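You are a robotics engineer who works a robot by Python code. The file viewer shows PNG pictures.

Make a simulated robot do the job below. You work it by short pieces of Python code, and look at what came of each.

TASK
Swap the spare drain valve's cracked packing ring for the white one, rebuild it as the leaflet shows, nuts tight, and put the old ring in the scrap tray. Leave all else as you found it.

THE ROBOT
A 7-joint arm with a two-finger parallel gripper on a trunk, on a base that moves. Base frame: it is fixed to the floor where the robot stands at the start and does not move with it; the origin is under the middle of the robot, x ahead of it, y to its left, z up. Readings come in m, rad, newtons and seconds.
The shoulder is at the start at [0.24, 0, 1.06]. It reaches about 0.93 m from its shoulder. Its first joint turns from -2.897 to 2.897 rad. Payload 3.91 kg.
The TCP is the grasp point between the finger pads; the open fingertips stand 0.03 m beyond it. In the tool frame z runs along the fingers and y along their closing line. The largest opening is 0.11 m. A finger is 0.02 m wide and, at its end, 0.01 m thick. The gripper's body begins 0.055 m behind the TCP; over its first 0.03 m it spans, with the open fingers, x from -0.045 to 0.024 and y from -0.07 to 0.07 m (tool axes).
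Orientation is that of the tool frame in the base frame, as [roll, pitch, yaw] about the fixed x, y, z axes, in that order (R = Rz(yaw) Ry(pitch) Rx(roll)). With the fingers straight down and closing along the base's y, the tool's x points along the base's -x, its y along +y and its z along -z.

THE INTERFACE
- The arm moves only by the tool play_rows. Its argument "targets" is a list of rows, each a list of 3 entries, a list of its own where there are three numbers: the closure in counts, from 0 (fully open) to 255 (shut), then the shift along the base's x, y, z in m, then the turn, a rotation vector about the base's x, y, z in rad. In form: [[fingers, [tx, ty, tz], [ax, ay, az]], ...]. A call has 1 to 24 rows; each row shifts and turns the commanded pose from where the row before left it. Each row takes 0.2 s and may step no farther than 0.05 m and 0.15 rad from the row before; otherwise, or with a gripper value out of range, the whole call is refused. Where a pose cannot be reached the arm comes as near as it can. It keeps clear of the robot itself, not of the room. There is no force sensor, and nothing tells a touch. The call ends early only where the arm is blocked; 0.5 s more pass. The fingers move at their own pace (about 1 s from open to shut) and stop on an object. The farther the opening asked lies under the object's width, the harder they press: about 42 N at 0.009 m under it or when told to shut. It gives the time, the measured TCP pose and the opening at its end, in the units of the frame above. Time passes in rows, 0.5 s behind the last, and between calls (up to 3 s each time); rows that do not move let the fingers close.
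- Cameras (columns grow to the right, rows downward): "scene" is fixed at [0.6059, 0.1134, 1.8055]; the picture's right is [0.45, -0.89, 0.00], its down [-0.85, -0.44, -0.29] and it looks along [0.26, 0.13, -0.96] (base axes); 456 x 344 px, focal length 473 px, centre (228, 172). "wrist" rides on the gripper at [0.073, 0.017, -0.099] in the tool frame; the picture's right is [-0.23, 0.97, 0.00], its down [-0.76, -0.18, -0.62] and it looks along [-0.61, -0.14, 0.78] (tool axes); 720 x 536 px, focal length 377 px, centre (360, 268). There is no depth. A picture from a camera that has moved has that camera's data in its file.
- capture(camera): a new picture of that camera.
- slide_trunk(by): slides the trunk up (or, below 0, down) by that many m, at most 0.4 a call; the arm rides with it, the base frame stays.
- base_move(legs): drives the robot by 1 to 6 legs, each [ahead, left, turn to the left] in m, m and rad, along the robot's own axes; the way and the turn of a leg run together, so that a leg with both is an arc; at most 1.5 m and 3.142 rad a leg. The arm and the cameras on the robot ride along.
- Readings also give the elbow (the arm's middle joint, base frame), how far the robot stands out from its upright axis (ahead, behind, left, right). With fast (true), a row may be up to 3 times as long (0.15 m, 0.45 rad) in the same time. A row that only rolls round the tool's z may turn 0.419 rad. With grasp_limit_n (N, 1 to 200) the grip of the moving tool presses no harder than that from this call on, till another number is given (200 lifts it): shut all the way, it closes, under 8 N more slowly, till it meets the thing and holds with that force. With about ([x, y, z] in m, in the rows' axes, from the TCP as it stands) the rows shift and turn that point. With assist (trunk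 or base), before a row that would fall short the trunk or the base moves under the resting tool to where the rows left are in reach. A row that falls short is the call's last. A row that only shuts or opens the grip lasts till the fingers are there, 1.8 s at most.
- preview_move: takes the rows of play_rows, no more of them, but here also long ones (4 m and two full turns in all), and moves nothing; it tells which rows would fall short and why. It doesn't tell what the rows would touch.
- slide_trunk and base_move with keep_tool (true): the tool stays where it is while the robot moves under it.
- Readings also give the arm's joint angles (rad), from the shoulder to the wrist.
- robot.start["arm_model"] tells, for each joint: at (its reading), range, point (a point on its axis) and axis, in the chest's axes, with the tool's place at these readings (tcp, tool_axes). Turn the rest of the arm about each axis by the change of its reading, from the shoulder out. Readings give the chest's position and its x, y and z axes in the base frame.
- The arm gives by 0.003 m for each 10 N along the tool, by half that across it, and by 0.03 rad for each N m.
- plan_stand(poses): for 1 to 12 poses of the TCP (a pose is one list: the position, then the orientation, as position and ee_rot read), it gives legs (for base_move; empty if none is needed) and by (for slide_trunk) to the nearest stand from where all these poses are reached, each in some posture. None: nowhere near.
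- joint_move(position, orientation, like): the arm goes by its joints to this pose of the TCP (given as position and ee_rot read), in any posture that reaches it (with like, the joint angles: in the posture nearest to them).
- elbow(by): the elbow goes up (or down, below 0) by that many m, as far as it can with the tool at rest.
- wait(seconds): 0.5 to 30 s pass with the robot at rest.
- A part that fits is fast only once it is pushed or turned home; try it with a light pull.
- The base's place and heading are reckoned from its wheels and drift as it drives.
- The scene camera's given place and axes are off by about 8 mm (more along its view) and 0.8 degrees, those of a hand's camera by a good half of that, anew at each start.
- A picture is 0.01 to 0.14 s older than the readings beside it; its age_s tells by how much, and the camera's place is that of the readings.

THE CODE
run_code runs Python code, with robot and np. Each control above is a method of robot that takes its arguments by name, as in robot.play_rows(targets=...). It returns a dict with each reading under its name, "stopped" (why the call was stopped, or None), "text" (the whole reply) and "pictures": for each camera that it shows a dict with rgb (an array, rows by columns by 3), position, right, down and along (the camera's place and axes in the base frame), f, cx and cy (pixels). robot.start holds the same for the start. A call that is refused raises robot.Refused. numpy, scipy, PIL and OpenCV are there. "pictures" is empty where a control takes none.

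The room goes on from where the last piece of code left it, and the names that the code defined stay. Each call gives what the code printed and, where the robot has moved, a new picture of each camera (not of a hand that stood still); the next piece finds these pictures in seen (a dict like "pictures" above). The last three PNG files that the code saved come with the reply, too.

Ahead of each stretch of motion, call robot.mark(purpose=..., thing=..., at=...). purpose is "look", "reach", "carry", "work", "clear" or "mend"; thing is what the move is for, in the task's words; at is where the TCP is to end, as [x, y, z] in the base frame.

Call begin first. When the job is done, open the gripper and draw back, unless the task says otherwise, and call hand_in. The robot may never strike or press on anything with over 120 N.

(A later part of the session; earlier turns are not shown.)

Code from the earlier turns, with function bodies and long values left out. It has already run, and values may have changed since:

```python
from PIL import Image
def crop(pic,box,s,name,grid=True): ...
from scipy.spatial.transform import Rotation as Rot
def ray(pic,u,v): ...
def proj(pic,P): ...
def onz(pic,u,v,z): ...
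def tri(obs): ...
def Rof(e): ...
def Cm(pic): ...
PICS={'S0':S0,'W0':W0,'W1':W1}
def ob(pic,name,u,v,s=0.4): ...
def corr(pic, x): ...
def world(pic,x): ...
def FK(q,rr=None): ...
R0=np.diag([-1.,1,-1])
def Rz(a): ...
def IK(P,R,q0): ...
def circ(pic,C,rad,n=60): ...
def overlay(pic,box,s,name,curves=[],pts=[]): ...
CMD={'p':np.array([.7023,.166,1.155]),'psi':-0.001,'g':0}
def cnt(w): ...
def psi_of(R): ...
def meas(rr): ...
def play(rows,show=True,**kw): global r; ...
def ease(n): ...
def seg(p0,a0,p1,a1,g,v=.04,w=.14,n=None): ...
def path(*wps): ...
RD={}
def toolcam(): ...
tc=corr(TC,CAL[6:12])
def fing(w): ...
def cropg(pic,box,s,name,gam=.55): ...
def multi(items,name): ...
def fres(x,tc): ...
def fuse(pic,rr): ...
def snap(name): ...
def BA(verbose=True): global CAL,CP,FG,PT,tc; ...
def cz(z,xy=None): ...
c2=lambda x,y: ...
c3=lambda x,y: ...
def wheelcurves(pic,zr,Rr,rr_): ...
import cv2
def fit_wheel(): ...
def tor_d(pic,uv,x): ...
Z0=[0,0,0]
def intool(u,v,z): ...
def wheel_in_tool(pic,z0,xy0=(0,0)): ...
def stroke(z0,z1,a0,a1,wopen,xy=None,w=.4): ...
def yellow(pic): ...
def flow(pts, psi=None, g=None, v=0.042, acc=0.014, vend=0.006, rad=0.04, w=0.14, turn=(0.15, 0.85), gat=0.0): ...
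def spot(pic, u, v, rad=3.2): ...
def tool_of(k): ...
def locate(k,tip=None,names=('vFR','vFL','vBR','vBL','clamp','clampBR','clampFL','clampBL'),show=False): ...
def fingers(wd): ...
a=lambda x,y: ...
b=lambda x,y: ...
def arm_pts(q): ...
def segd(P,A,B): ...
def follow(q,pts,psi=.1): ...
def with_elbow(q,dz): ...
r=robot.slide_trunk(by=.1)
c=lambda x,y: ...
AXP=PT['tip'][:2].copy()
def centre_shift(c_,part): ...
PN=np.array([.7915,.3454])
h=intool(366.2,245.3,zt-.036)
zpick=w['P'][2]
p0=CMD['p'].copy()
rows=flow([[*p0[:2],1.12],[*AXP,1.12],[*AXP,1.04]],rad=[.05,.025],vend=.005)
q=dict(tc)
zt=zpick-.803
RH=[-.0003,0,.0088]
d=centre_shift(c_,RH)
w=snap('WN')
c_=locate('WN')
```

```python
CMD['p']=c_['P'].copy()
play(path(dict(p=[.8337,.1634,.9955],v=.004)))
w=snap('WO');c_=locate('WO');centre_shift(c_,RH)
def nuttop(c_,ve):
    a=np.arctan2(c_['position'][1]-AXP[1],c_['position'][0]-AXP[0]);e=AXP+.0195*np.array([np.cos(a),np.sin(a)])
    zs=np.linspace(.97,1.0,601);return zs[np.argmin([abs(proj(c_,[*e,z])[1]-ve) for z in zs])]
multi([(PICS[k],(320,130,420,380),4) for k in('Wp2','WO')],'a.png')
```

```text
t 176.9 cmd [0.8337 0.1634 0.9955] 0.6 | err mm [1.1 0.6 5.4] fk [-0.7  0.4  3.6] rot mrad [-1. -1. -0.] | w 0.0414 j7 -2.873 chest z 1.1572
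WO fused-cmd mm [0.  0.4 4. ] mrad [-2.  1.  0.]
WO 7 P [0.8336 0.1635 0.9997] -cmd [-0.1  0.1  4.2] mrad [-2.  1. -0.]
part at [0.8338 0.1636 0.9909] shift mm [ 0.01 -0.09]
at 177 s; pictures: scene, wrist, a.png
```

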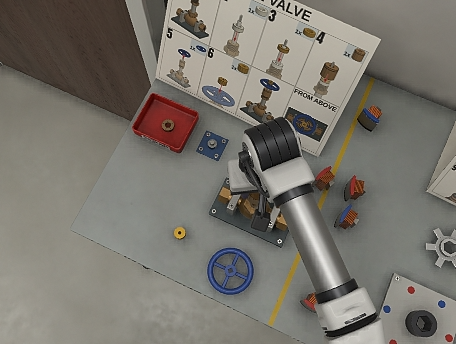

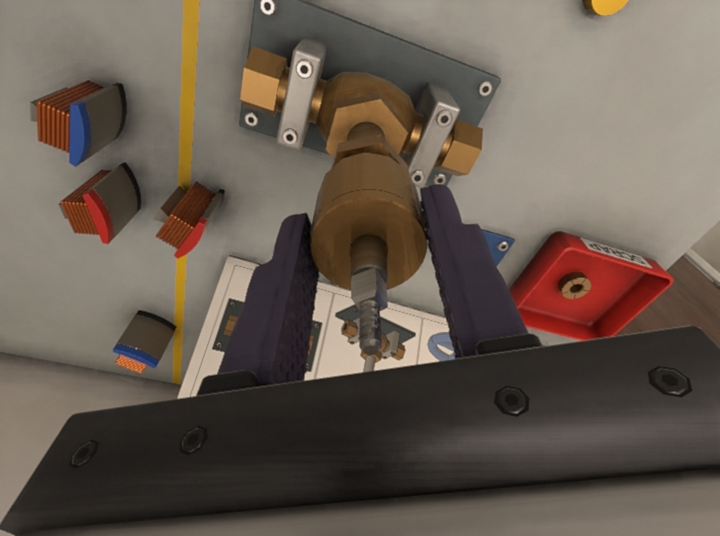

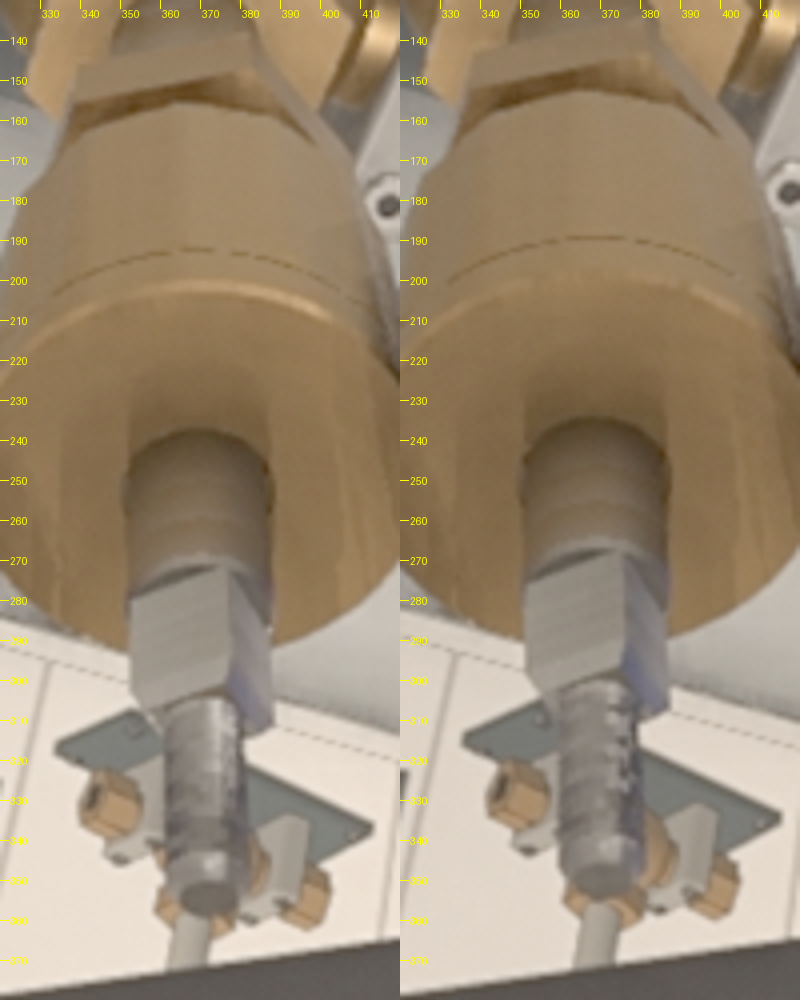

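```python
robot.mark(purpose="work",thing="packing nut",at=[*AXP,.991])
print('start',nuttop(c_,198.3))
play(path(dict(d=[0,0,-.0008],psi=-5.2,w=.38)),fast=True);tp=5.8
w=snap('WP');c_=locate('WP')
multi([(PICS[k],(320,130,420,380),4) for k in('Wi','WO','WP')],'a.png')
```

```text
start 0.98955
t 180.7 cmd [0.8337 0.1634 0.9947] -5.2 | err mm [-1.4  0.2  4.7] fk [0.1 0.4 4.1] rot mrad [-4.  0.  4.] | w 0.0414 j7 2.859 chest z 1.1619
WP fused-cmd mm [-0.7  0.2  4.1] mrad [-3. -0.  5.]
WP 5 P [0.8335 0.1634 0.9984] -cmd [-0.2  0.   3.7] mrad [-3. -1.  7.]
at 181 s; pictures: scene, wrist, a.png
```

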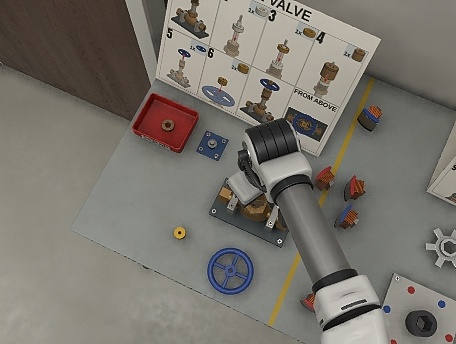

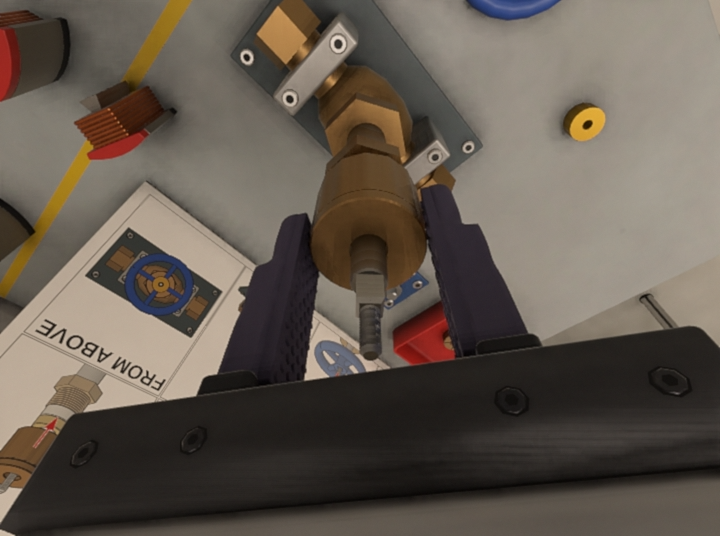

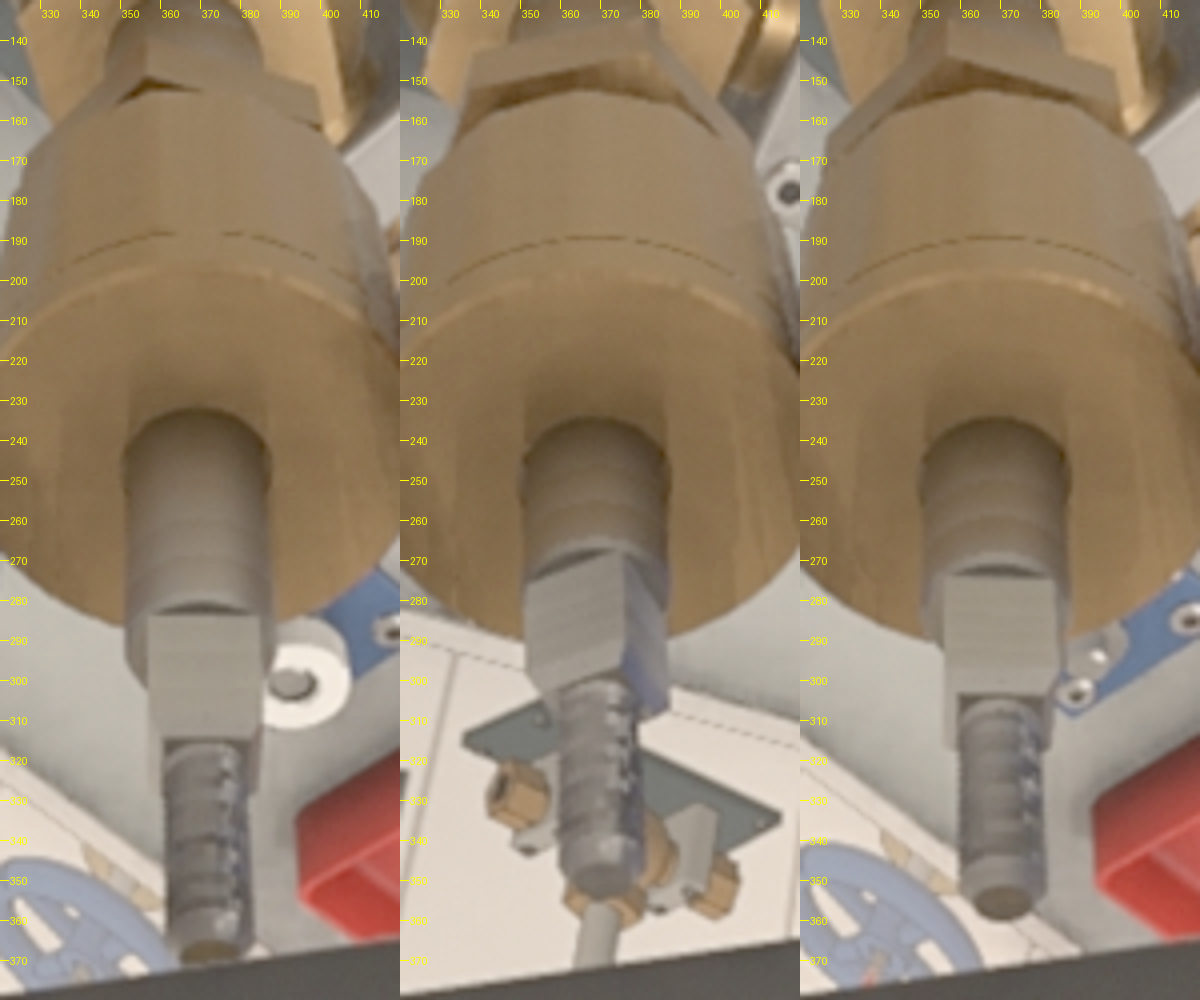

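```python
def edge_v(pic,lo=183,hi=200):
    # the dark seam line under the nut's lid, a sharp height mark
    g=pic['rgb'].astype(float).mean(2);p_=np.r_[g[:,352:360].mean(1)[None],g[:,378:386].mean(1)[None]].mean(0)
    hp=p_-np.convolve(p_,np.ones(5)/5,'same');i=lo+np.argmin(hp[lo:hi]);a,b,c__=hp[i-1:i+2];return i+.5+.5*(a-c__)/(a-2*b+c__)
ci=locate('Wi',(372.2,368.5));off=196-edge_v(PICS['Wi']);print(off,nuttop(ci,196))
for i in range(2):
    zg=.98955-tp/(2*np.pi)*.002+.0105
    stroke(zg,zg-.00185,.6,-5.2,.052);tp+=5.8
    w=snap('WQ%d'%i);c_=locate('WQ%d'%i);print('turns',tp/2/np.pi,'nut top',nuttop(c_,edge_v(w)+off))
multi([(PICS[k],(320,130,420,380),4) for k in('Wi','WP','WQ0','WQ1')],'a.png')
```

```text
Wi 6 P [0.8333 0.1627 0.9948] -cmd [-0.4 -1.2  1.3] mrad [-2.  3.  5.]
7.13513513513513 0.9817
t 189.5 cmd [0.8338 0.1635 0.9964] -5.2 | err mm [-0.5  0.2  0.6] fk [ 0.5 -0.1  0.8] rot mrad [ 4. -1. -4.] | w 0.0415 j7 2.866 chest z 1.1616
WQ0 fused-cmd mm [-0.1 -0.2  0.6] mrad [ 4. -0. -6.]
WQ0 5 P [0.8336 0.1631 0.9965] -cmd [-0.2 -0.4  0.1] mrad [ 4. -0. -5.]
turns 1.8461973398659859 nut top 0.9856
t 198.5 cmd [0.8338 0.1635 0.9945] -5.2 | err mm [0.7 0.5 0.7] fk [-0.3  0.6  0.1] rot mrad [-1. -0. -7.] | w 0.0414 j7 2.875 chest z 1.1586
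WQ1 fused-cmd mm [-0.   0.2  1.2] mrad [-2.  1. -7.]
WQ1 5 P [0.8337 0.1637 0.9959] -cmd [-0.1  0.2  1.4] mrad [-1.  1. -6.]
turns 2.7692960097989787 nut top 0.9909
at 198 s; pictures: scene, wrist, a.png
```

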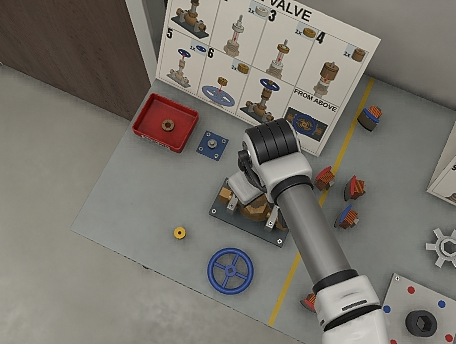

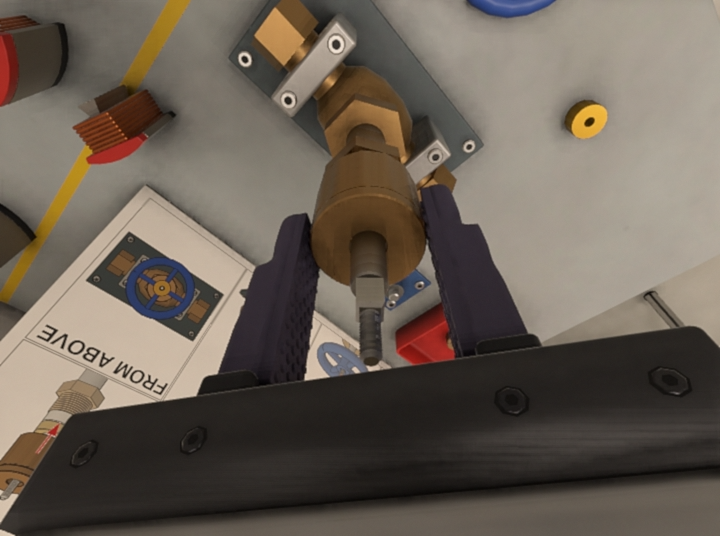

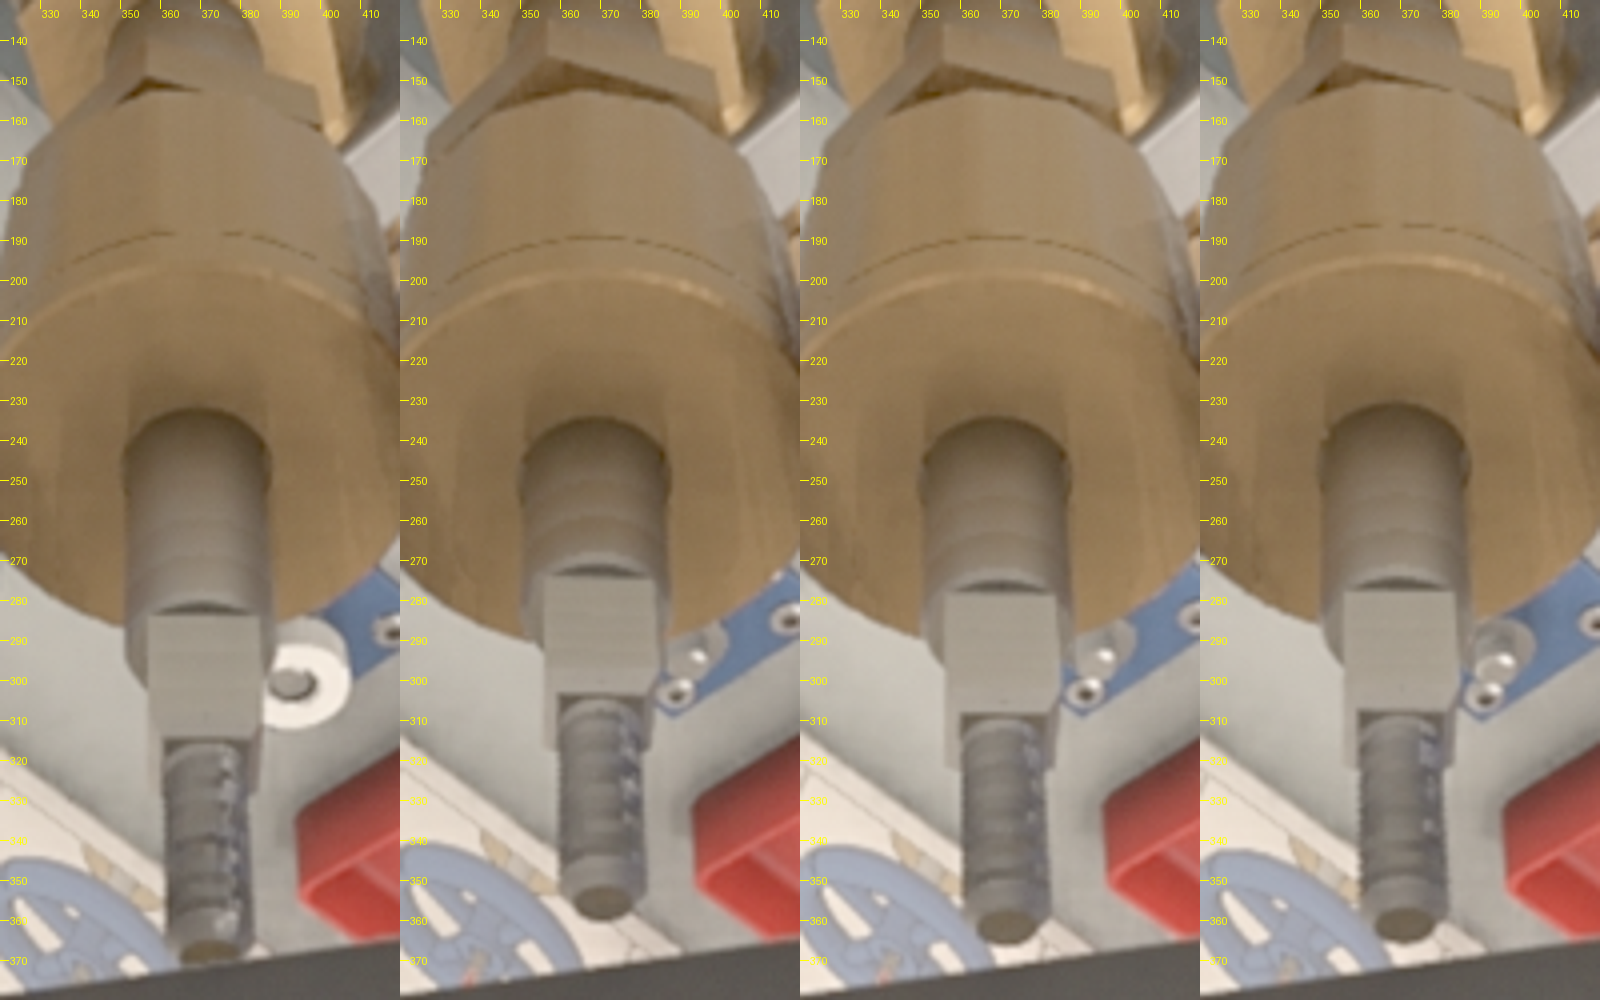

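```python
CMD['p']=c_['P'].copy()
zg=.98955-tp/(2*np.pi)*.002+.011
stroke(zg,zg-.00185,.6,-5.2,.052,w=.38);tp+=5.8
w=snap('WQ2');c_=locate('WQ2');print('turns',tp/2/np.pi)
multi([(PICS[k],(320,130,420,380),4) for k in('Wi','WQ1','WQ2')],'a.png')
```

```text
t 207.0 cmd [0.8338 0.1635 0.9932] -5.2 | err mm [-0.7  0.3 -1.1] fk [-0.3  0.5 -1.9] rot mrad [-1.  1.  0.] | w 0.0414 j7 2.875 chest z 1.1585
WQ2 fused-cmd mm [-0.6  0.  -1.3] mrad [-0.  1. -2.]
WQ2 5 P [0.8338 0.1635 0.9922] -cmd [-0.1 -0.  -1. ] mrad [-0.  0. -2.]
turns 3.6923946797319718
at 207 s; pictures: scene, wrist, a.png
```

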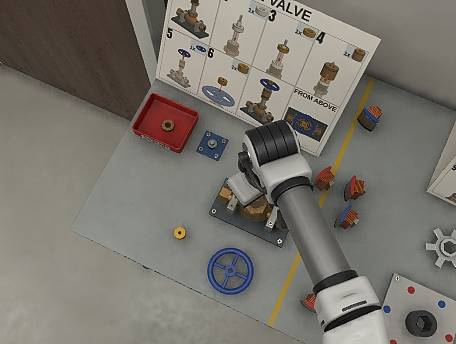

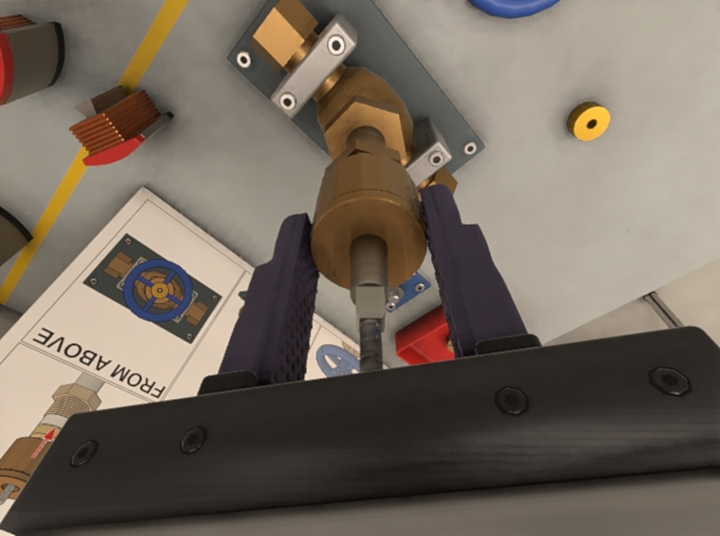

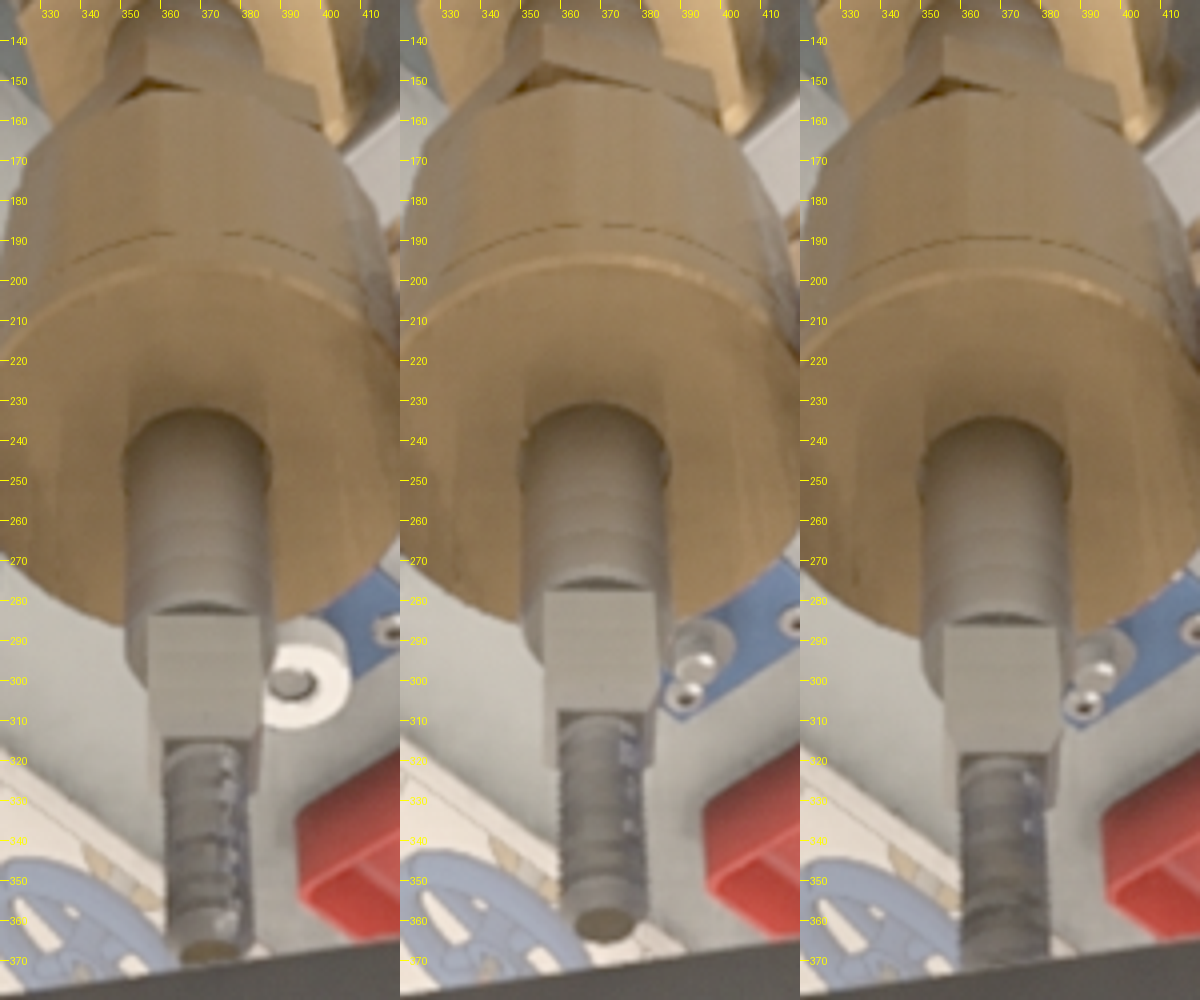

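```python
CMD['p']=c_['P'].copy()
stroke(.9927,.9922,.6,-.9,.052,w=.3);tp+=1.5
def yawlag(name):
    w=snap(name);c_=locate(name);return c_,Rot.from_matrix(c_['R']@(Rz(CMD['psi'])@R0).T).as_rotvec()[2]
c_,l=yawlag('WR0');names=['WR0']
for i in range(1,5):
    if l>.018: break
    play(path(dict(psi=CMD['psi']-.2,w=.1)));tp+=.2
    c_,l=yawlag('WR%d'%i);names.append('WR%d'%i);print('turns',tp/2/np.pi,'lag',l)
    if r['stopped'] or r['grip_width']>.0420: break
multi([(PICS[k],(320,130,420,300),3) for k in names],'a.png')
```

```text
t 213.1 cmd [0.8338 0.1635 0.9922] -0.9 | err mm [-1.   1.6  1.3] fk [0.1 0.3 0.6] rot mrad [-2.  1.  2.] | w 0.0413 j7 -1.375 chest z 1.1648
WR0 fused-cmd mm [-0.5  0.5  0.4] mrad [-2. -0.  3.]
WR0 5 P [0.8337 0.164  0.9925] -cmd [-0.1  0.4  0.3] mrad [-2. -1.  2.]
t 214.0 cmd [0.8338 0.1635 0.9922] -1.1 | err mm [-1.   1.6  1.2] fk [-0.2  0.7  0.4] rot mrad [-1.  0.  4.] | w 0.0413 j7 -1.178 chest z 1.1648
WR1 fused-cmd mm [-0.6  1.   0.6] mrad [-1. -0.  5.]
WR1 3 P [0.8337 0.1639 0.9928] -cmd [-0.1  0.4  0.6] mrad [-1. -0.  4.]
turns 3.9629580829881936 lag 0.004281765252961799
t 214.8 cmd [0.8338 0.1635 0.9922] -1.3 | err mm [-1.   1.6  1.2] fk [0.1 0.8 0.7] rot mrad [-1. -2.  5.] | w 0.0413 j7 -0.981 chest z 1.1648
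WR2 fused-cmd mm [0.1 0.9 0.5] mrad [-1. -1.  7.]
WR2 2 P [0.8337 0.1639 0.9927] -cmd [-0.1  0.4  0.5] mrad [-2. -1.  6.]
turns 3.9947890716065726 lag 0.006409240865343571
t 215.5 cmd [0.8338 0.1635 0.9922] -1.5 | err mm [-0.  -0.3  0.6] fk [0.5 0.1 0.4] rot mrad [-1.  3.  2.] | w 0.0413 j7 -0.778 chest z 1.1648
WR3 fused-cmd mm [-0.   0.   0.9] mrad [-1.  1.  3.]
WR3 2 P [0.8339 0.1638 0.9929] -cmd [0.1 0.3 0.7] mrad [-1.  1.  2.]
turns 4.026620060224952 lag 0.0021960378281702616
t 216.2 cmd [0.8338 0.1635 0.9922] -1.7 | err mm [-0.  -0.3  0.6] fk [ 0.3 -0.5  0.7] rot mrad [-1.  1.  7.] | w 0.0413 j7 -0.583 chest z 1.1648
WR4 fused-cmd mm [ 0.1 -0.2  0.5] mrad [-1.  0.  6.]
WR4 5 P [0.834  0.1638 0.9925] -cmd [0.2 0.3 0.3] mrad [-0.  0.  7.]
turns 4.058451048843331 lag 0.0072620887715844845
at 216 s; pictures: scene, wrist, a.png
```

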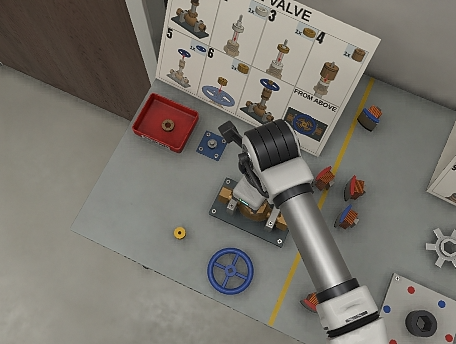

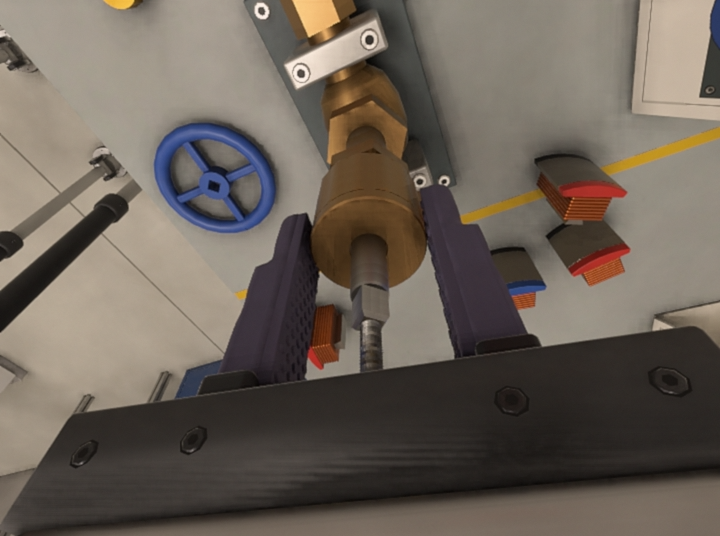

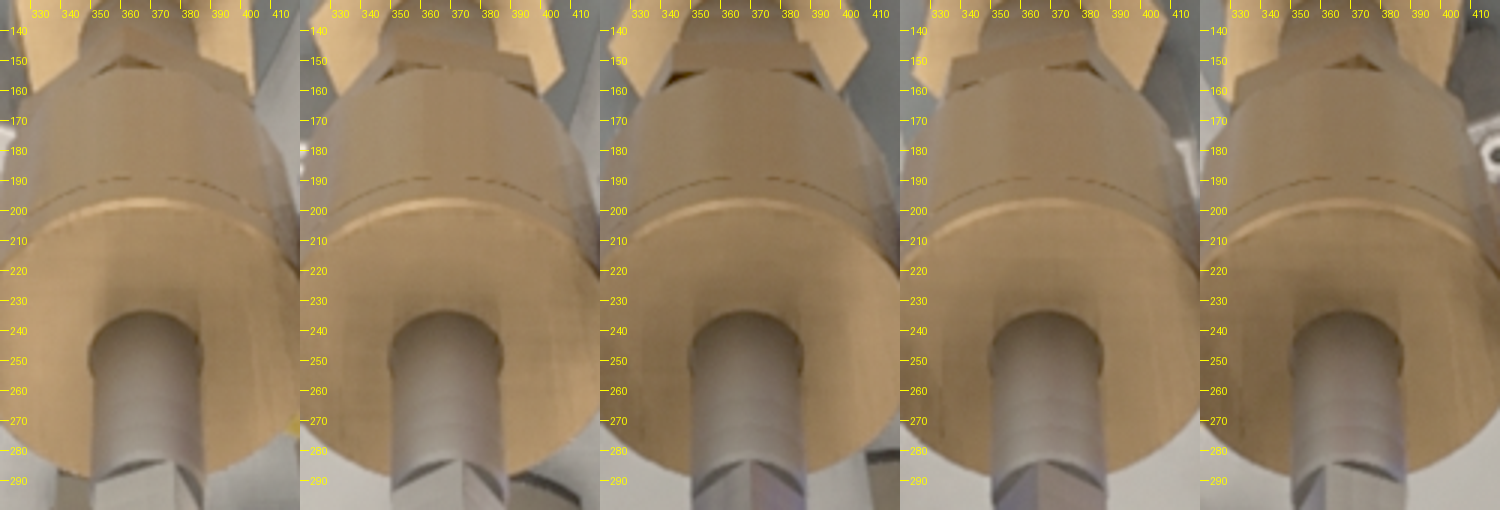

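```python
names=['WR4']
for i in range(5,9):
    play(path(dict(psi=CMD['psi']-.3,w=.12)));tp+=.3
    c_,l=yawlag('WR%d'%i);names.append('WR%d'%i);print('turns',tp/2/np.pi,'lag',l)
    if l>.018 or r['stopped'] or r['grip_width']>.0420: break
multi([(PICS[k],(305,135,435,215),4) for k in names[:3]],'a.png')
if len(names)>3: multi([(PICS[k],(305,135,435,215),4) for k in names[3:]],'b.png')
```

```text
t 217.2 cmd [0.8338 0.1635 0.9922] -2.0 | err mm [-0.  -0.3  0.5] fk [0.2 0.3 0.7] rot mrad [-3. -0. 13.] | w 0.0413 j7 -0.291 chest z 1.1648
WR5 fused-cmd mm [0.2 0.1 0.7] mrad [-2.  0. 13.]
WR5 5 P [0.8341 0.164  0.9925] -cmd [0.3 0.4 0.3] mrad [-2.  1. 15.]
turns 4.106197531770899 lag 0.014828936410985377
t 218.5 cmd [0.8338 0.1635 0.9922] -2.3 | err mm [ 0.4 -0.   0.5] fk [ 0.9  0.7 -1.3] rot mrad [-1.  2. 13.] | w 0.0409 j7 0.009 chest z 1.1604
WR6 fused-cmd mm [ 0.9  0.3 -0. ] mrad [-1.  1. 12.]
WR6 5 P [0.8345 0.164  0.9923] -cmd [0.7 0.5 0.1] mrad [-1.  1. 12.]
turns 4.153944014698468 lag 0.012123604067777391
t 219.7 cmd [0.8338 0.1635 0.9922] -2.6 | err mm [ 0.2 -0.3  0.5] fk [ 0.6 -0.6 -1.3] rot mrad [ 0. -1.  7.] | w 0.041 j7 0.311 chest z 1.1605
WR7 fused-cmd mm [ 0.2 -0.7  0.1] mrad [-0. -1.  6.]
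WR7 8 P [0.8342 0.1636 0.9922] -cmd [ 0.4  0.  -0. ] mrad [-0.  0.  6.]
turns 4.2016904976260365 lag 0.005991074151752376
t 220.8 cmd [0.8338 0.1635 0.9922] -2.9 | err mm [-0.  -0.5  0.4] fk [ 0.6 -0.3 -0.9] rot mrad [0. 2. 4.] | w 0.041 j7 0.611 chest z 1.1605
WR8 fused-cmd mm [ 0.3 -0.4 -0. ] mrad [-1.  1.  4.]
WR8 8 P [0.8341 0.1635 0.9921] -cmd [ 0.3 -0.1 -0.1] mrad [-0.  1.  3.]
turns 4.249436980553606 lag 0.0029927674413964328
at 221 s; pictures: scene, wrist, a.png, b.png
```

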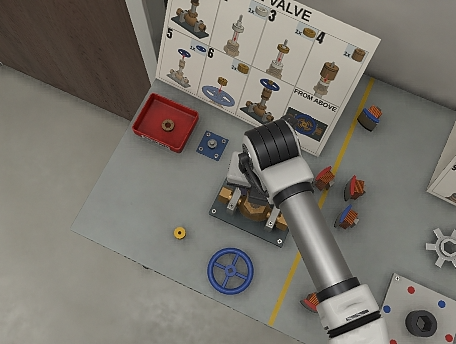

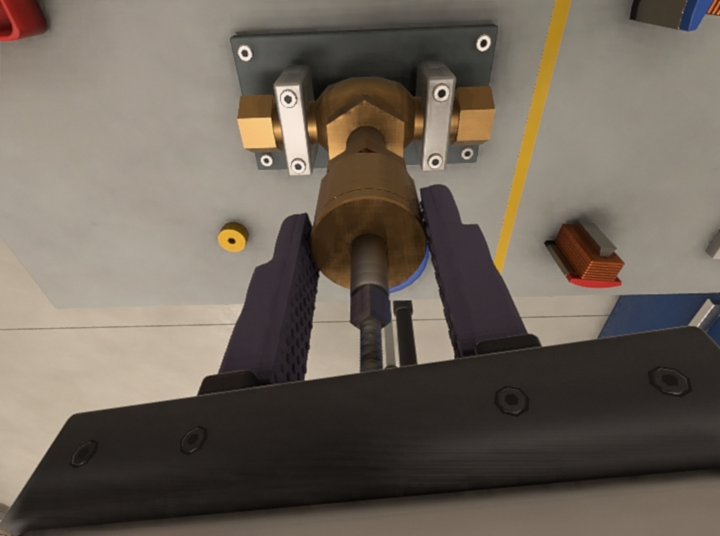

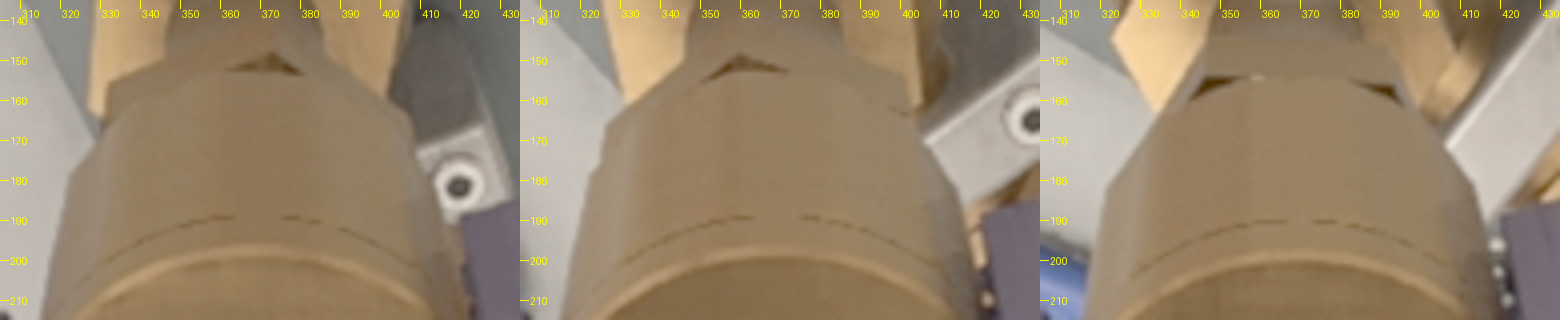

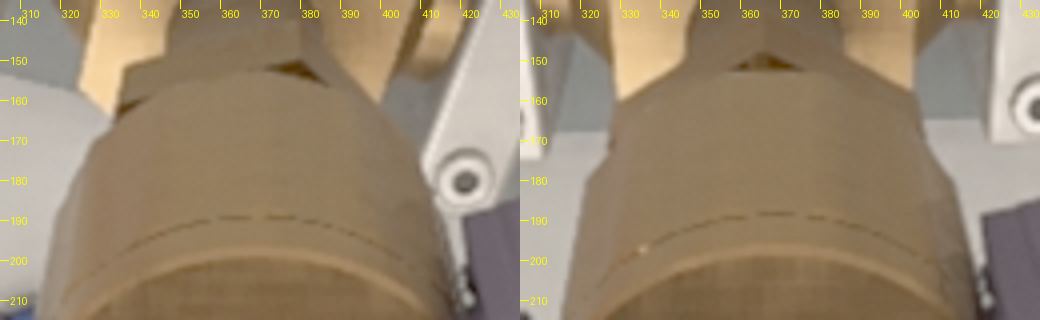

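```python
from PIL import ImageDraw
def unwrap(c_,rad,z0,z1,span=1.15,n=920,m=70):
    a0=np.arctan2(c_['position'][1]-AXP[1],c_['position'][0]-AXP[0]);a=a0+np.linspace(-span,span,n);z=np.linspace(z1,z0,m)
    A,Z=np.meshgrid(a,z);P=np.stack([AXP[0]+rad*np.cos(A),AXP[1]+rad*np.sin(A),Z],-1);u=proj(c_,P)-.5
    return cv2.remap(c_['rgb'],u[...,0].astype(np.float32),u[...,1].astype(np.float32),cv2.INTER_CUBIC),a0
def strips(keys,rad,z0,z1,name):
    out=Image.new('RGB',(1500,95*len(keys)));d=ImageDraw.Draw(out);ref=None
    for i,k in enumerate(keys):
        c_=LOC[k];im,a0=unwrap(c_,rad,z0,z1);g=im.astype(float).mean(2);g=g-cv2.GaussianBlur(g,(0,0),40);g=np.clip(128+g*14,0,255).astype(np.uint8)
        out.paste(Image.fromarray(g),(290,95*i+12));d.text((5,95*i+30),'%s psi %.2f a0 %.3f w %.4f'%(k,RD[k][0]['psi'],a0,RD[k][1]['grip_width']),fill=(255,255,0))
        for j in range(-30,30):
            x=290+460+((j*np.pi/6-a0))*400
            if 290<x<1210: d.line([(x,95*i),(x,95*i+12)],fill=(255,0,0))
    out.save(name)
import io,contextlib
LOC={}
with contextlib.redirect_stdout(io.StringIO()):
    for k in ['Wi']+['WR%d'%i for i in range(9)]: LOC[k]=locate(k)
strips(list(LOC),.0203,.946,.975,'a.png')
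```

```text
at 221 s; pictures: a.png
```

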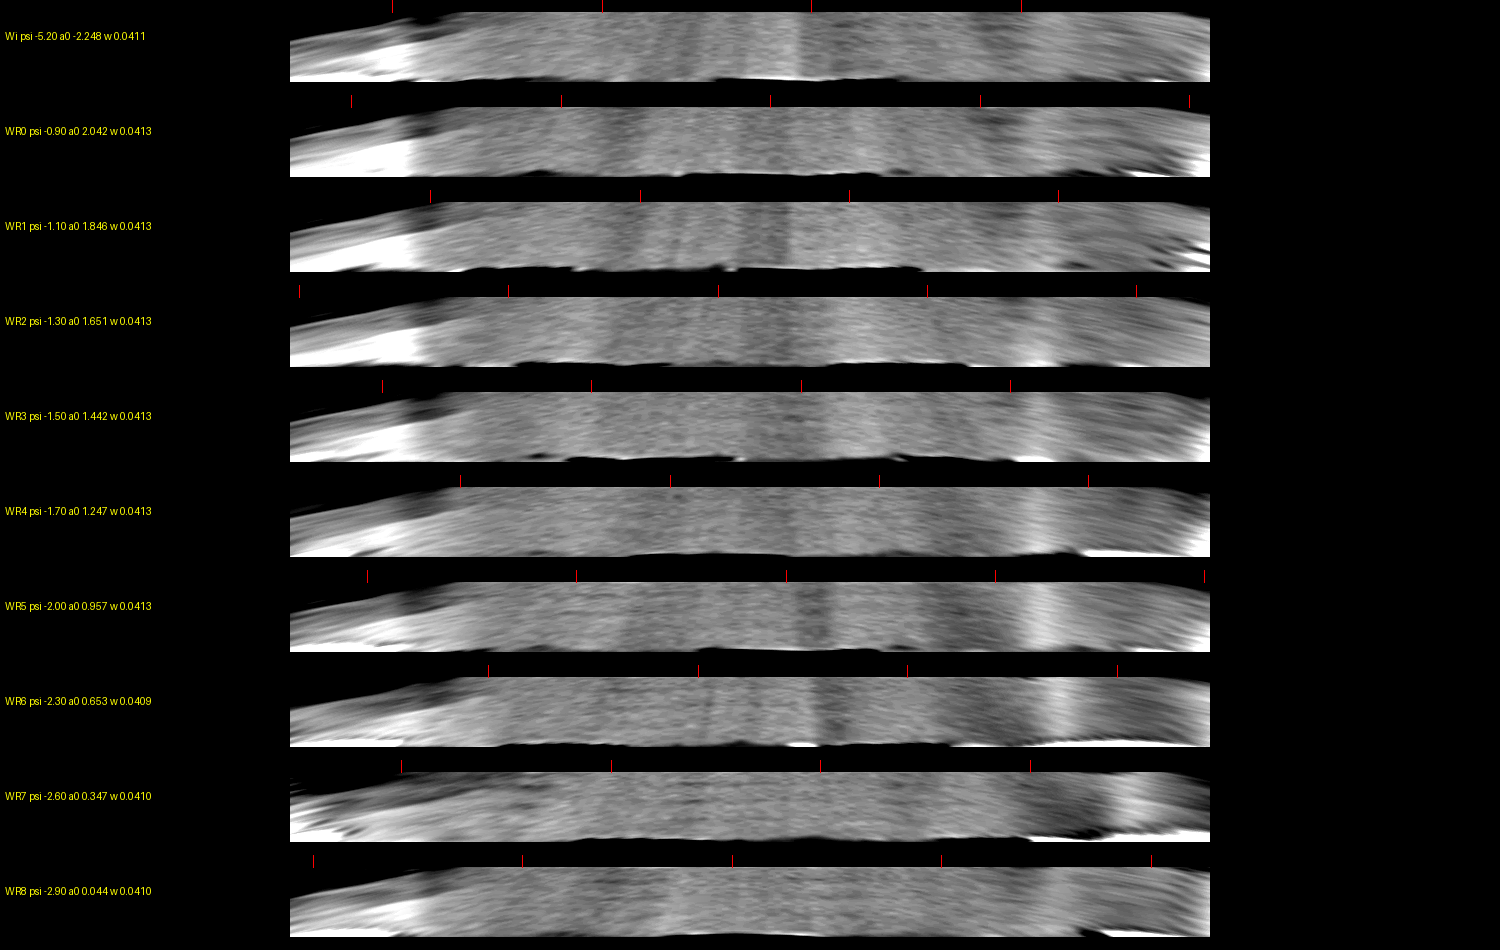

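```python
def strips(keys,rad,z0,z1,name,gain=8,H=90,sig=6):
    out=Image.new('RGB',(1250,(H+20)*len(keys)));d=ImageDraw.Draw(out)
    for i,k in enumerate(keys):
        c_=LOC[k];im,a0=unwrap(c_,rad,z0,z1,m=H);g=im.astype(float).mean(2);g=g-cv2.GaussianBlur(g,(0,0),sig*3);g=np.clip(128+g*gain,0,255).astype(np.uint8)
        y=(H+20)*i;out.paste(Image.fromarray(g),(290,y+12));d.text((5,y+30),'%s psi %.2f a0 %.3f w %.4f'%(k,RD[k][0]['psi'],a0,RD[k][1]['grip_width']),fill=(255,255,0))
        for j in range(-30,30):
            x=290+460+((j*np.pi/6-a0))*400
            if 290<x<1210: d.line([(x,y),(x,y+12)],fill=(255,0,0))
    out.save(name)
ks=['Wi','WR3','WR4','WR5','WR6','WR7','WR8']
strips(ks,.0203,.971,.981,'a.png')
strips(ks,.0203,.939,.953,'b.png')
```

```text
at 221 s; pictures: a.png, b.png
```

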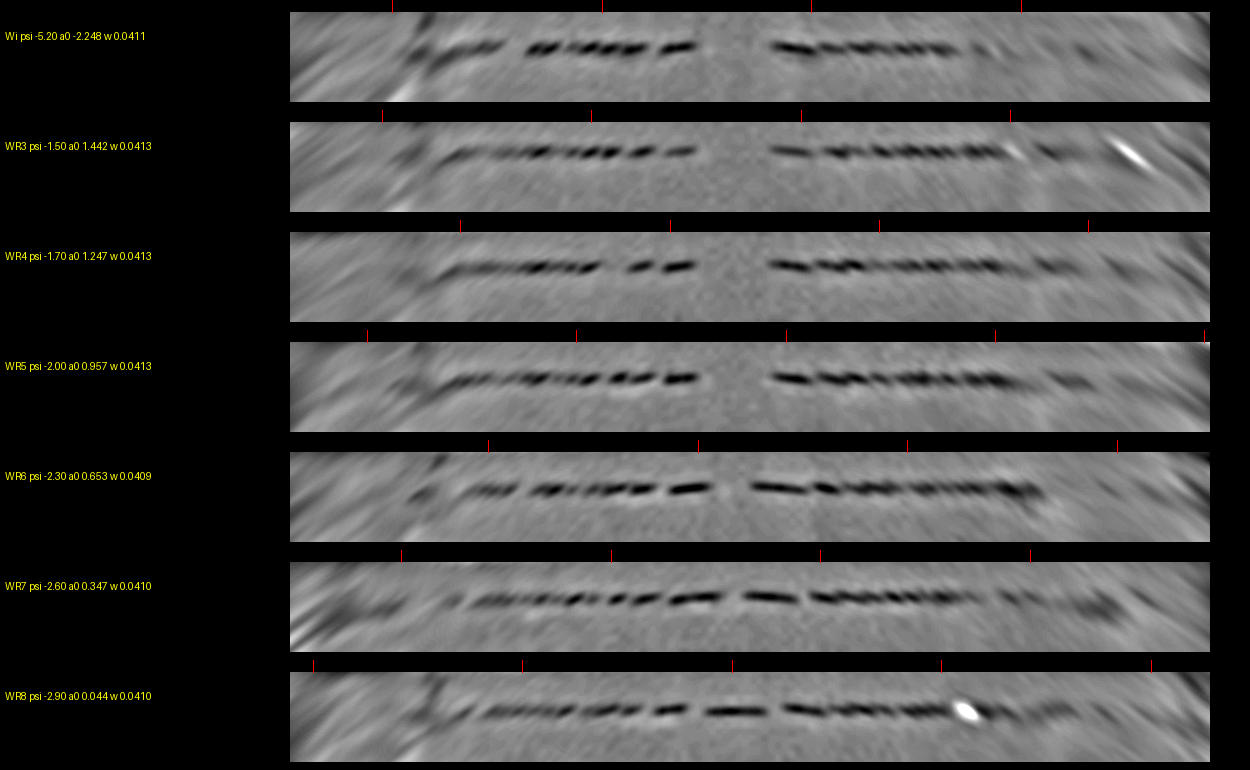

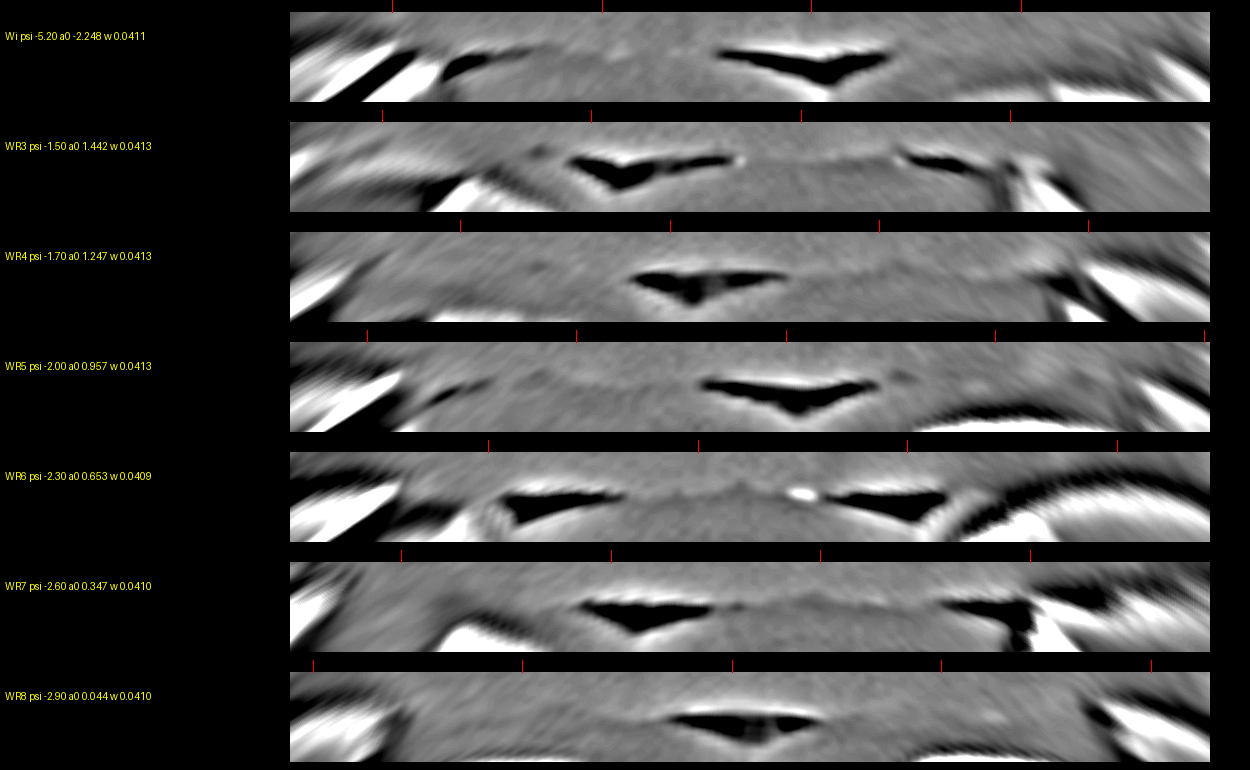

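```python
robot.mark(purpose="clear",thing="packing nut",at=[*AXP,1.09])
play([[cnt(.06),Z0,Z0]],show=False)
w=snap('WS');c_=locate('WS');CMD['p']=c_['P'].copy();LOC['WS']=c_
CMD['psi']+=Rot.from_matrix(c_['R']@(Rz(CMD['psi'])@R0).T).as_rotvec()[2]
WB_=np.array([.6999,.149]);robot.mark(purpose="reach",thing="handwheel",at=[*WB_,.8305])
rows=flow([[*AXP,1.10],[*WB_,1.09],[*WB_,.833]],psi=.182,g=0,gat=.3,rad=[.025,.04],vend=.005,w=.42,turn=(.05,.62));print(len(rows))
play(rows,fast=True)
w=snap('WT');print(wheel_in_tool(w,.023))
multi([(PICS[k],(320,180,420,290),7) for k in('Wg','WT')],'a.png')
```

```text
WS fused-cmd mm [ 0.3 -0.2 -0.4] mrad [-1.  1. -6.]
WS 8 P [0.8341 0.1635 0.992 ] -cmd [ 0.3 -0.  -0.2] mrad [-1.  2. -6.]
17
t 225.5 cmd [0.6999 0.149  0.833 ] 0.182 | err mm [-0.2 -0.7 -0.5] fk [-0.2  0.7  0.6] rot mrad [4. 1. 5.] | w 0.1095 j7 -2.368 chest z 1.1619
WT fused-cmd mm [-0.4 -0.2  0.1] mrad [3. 1. 4.]
[-0.0005  0.0006  0.0231]
at 225 s; pictures: scene, wrist, a.png
```

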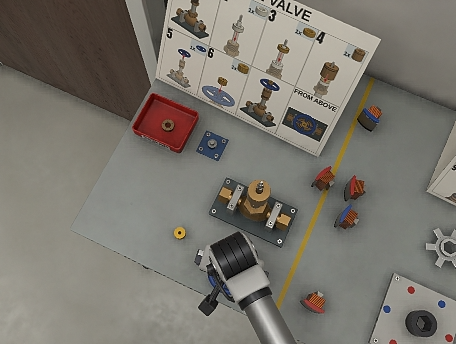

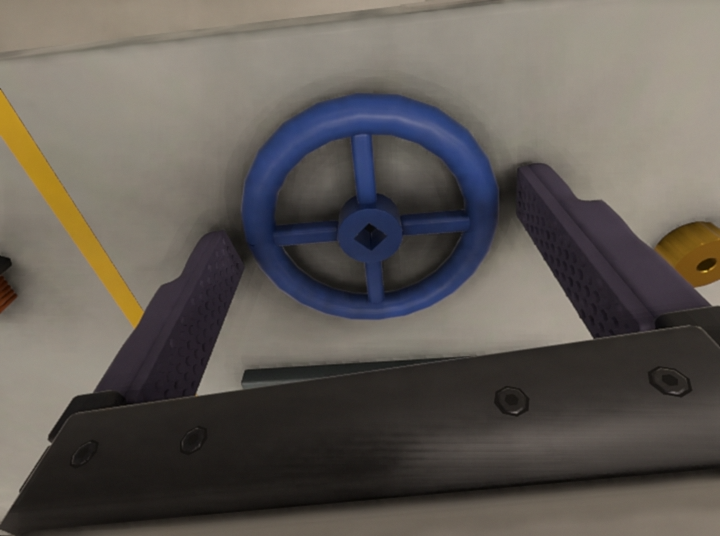

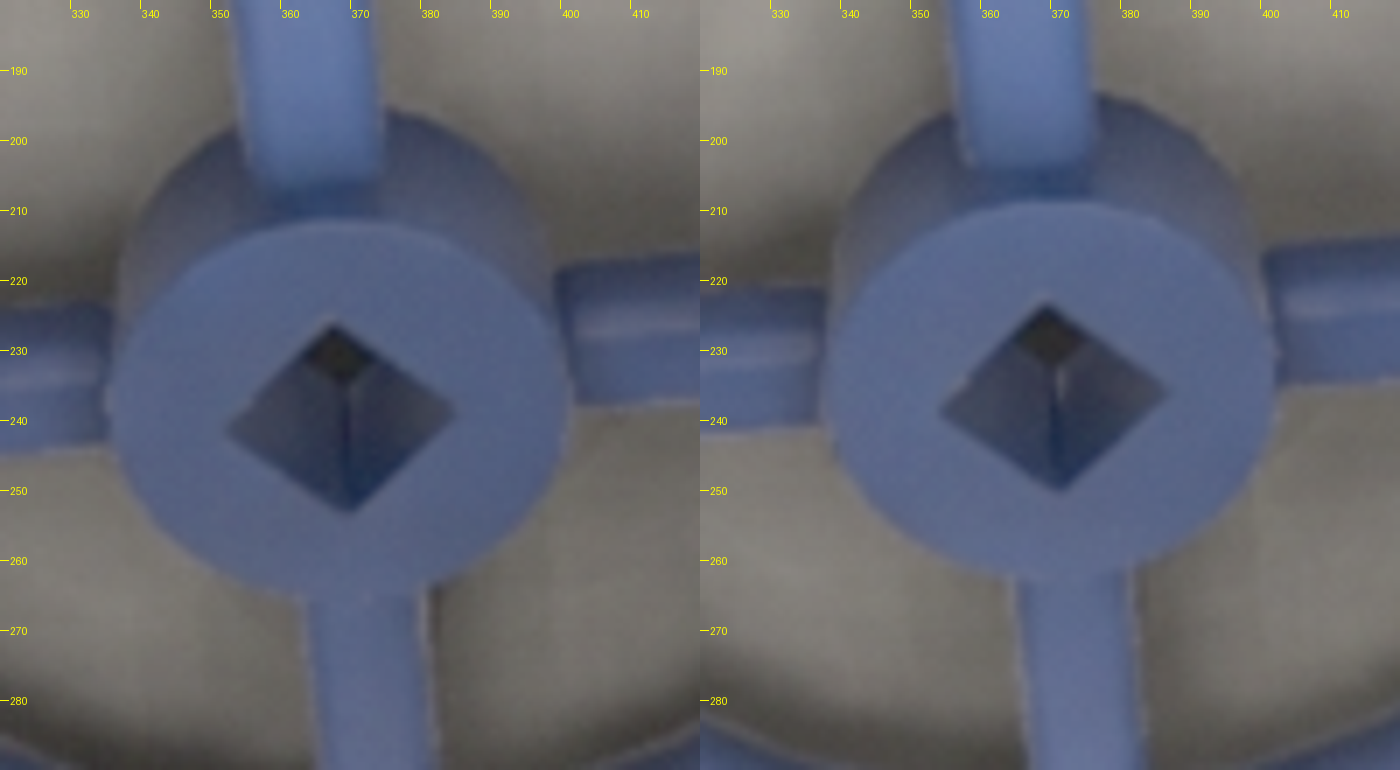

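```python
CMD['p']=w['P'].copy();CMD['psi']+=.004
d=w['R']@np.array([-.0005,.0006,.0019])
play(path(dict(d=d,psi=.183))+[[255,Z0,Z0]])
w=snap('WU');print(wheel_in_tool(w,.021))
assert .092<r['grip_width']<.097
robot.mark(purpose="carry",thing="handwheel",at=[*AXP,1.036])
p0=CMD['p'].copy()
rows=flow([[*p0[:2],1.098],[*AXP,1.098],[*AXP,1.067]],rad=[.04,.02],vend=.005);print(len(rows))
play(rows)
w=snap('WV');c_=locate('WV');WHL=wheel_in_tool(w,.021);print(WHL);centre_shift(c_,WHL)
overlay(c_,(320,170,420,290),8,'a.png',[],[proj(c_,PT['tip'])])
```

```text
t 226.9 cmd [0.6999 0.1495 0.8312] 0.183 | err mm [ 1.5 -0.1  0.6] fk [0.7 0.7 1. ] rot mrad [4. 1. 4.] | w 0.0945 j7 -2.367 chest z 1.1619
WU fused-cmd mm [ 0.4 -0.1  0.2] mrad [3. 1. 4.]
[0.0002 0.     0.0212]
13
t 229.9 cmd [0.8338 0.1635 1.067 ] 0.183 | err mm [1.4 0.1 0.6] fk [0.1 0.2 1.2] rot mrad [4. 1. 4.] | w 0.0945 j7 -2.478 chest z 1.1638
WV fused-cmd mm [ 0.3 -0.2  0.4] mrad [4. 2. 3.]
WV 4 P [0.8344 0.1634 1.0674] -cmd [ 0.6 -0.1  0.4] mrad [4. 2. 3.]
[0.0001 0.     0.0216]
part at [0.8342 0.1634 1.0458] shift mm [-0.43  0.07]
at 230 s; pictures: scene, wrist, a.png
```

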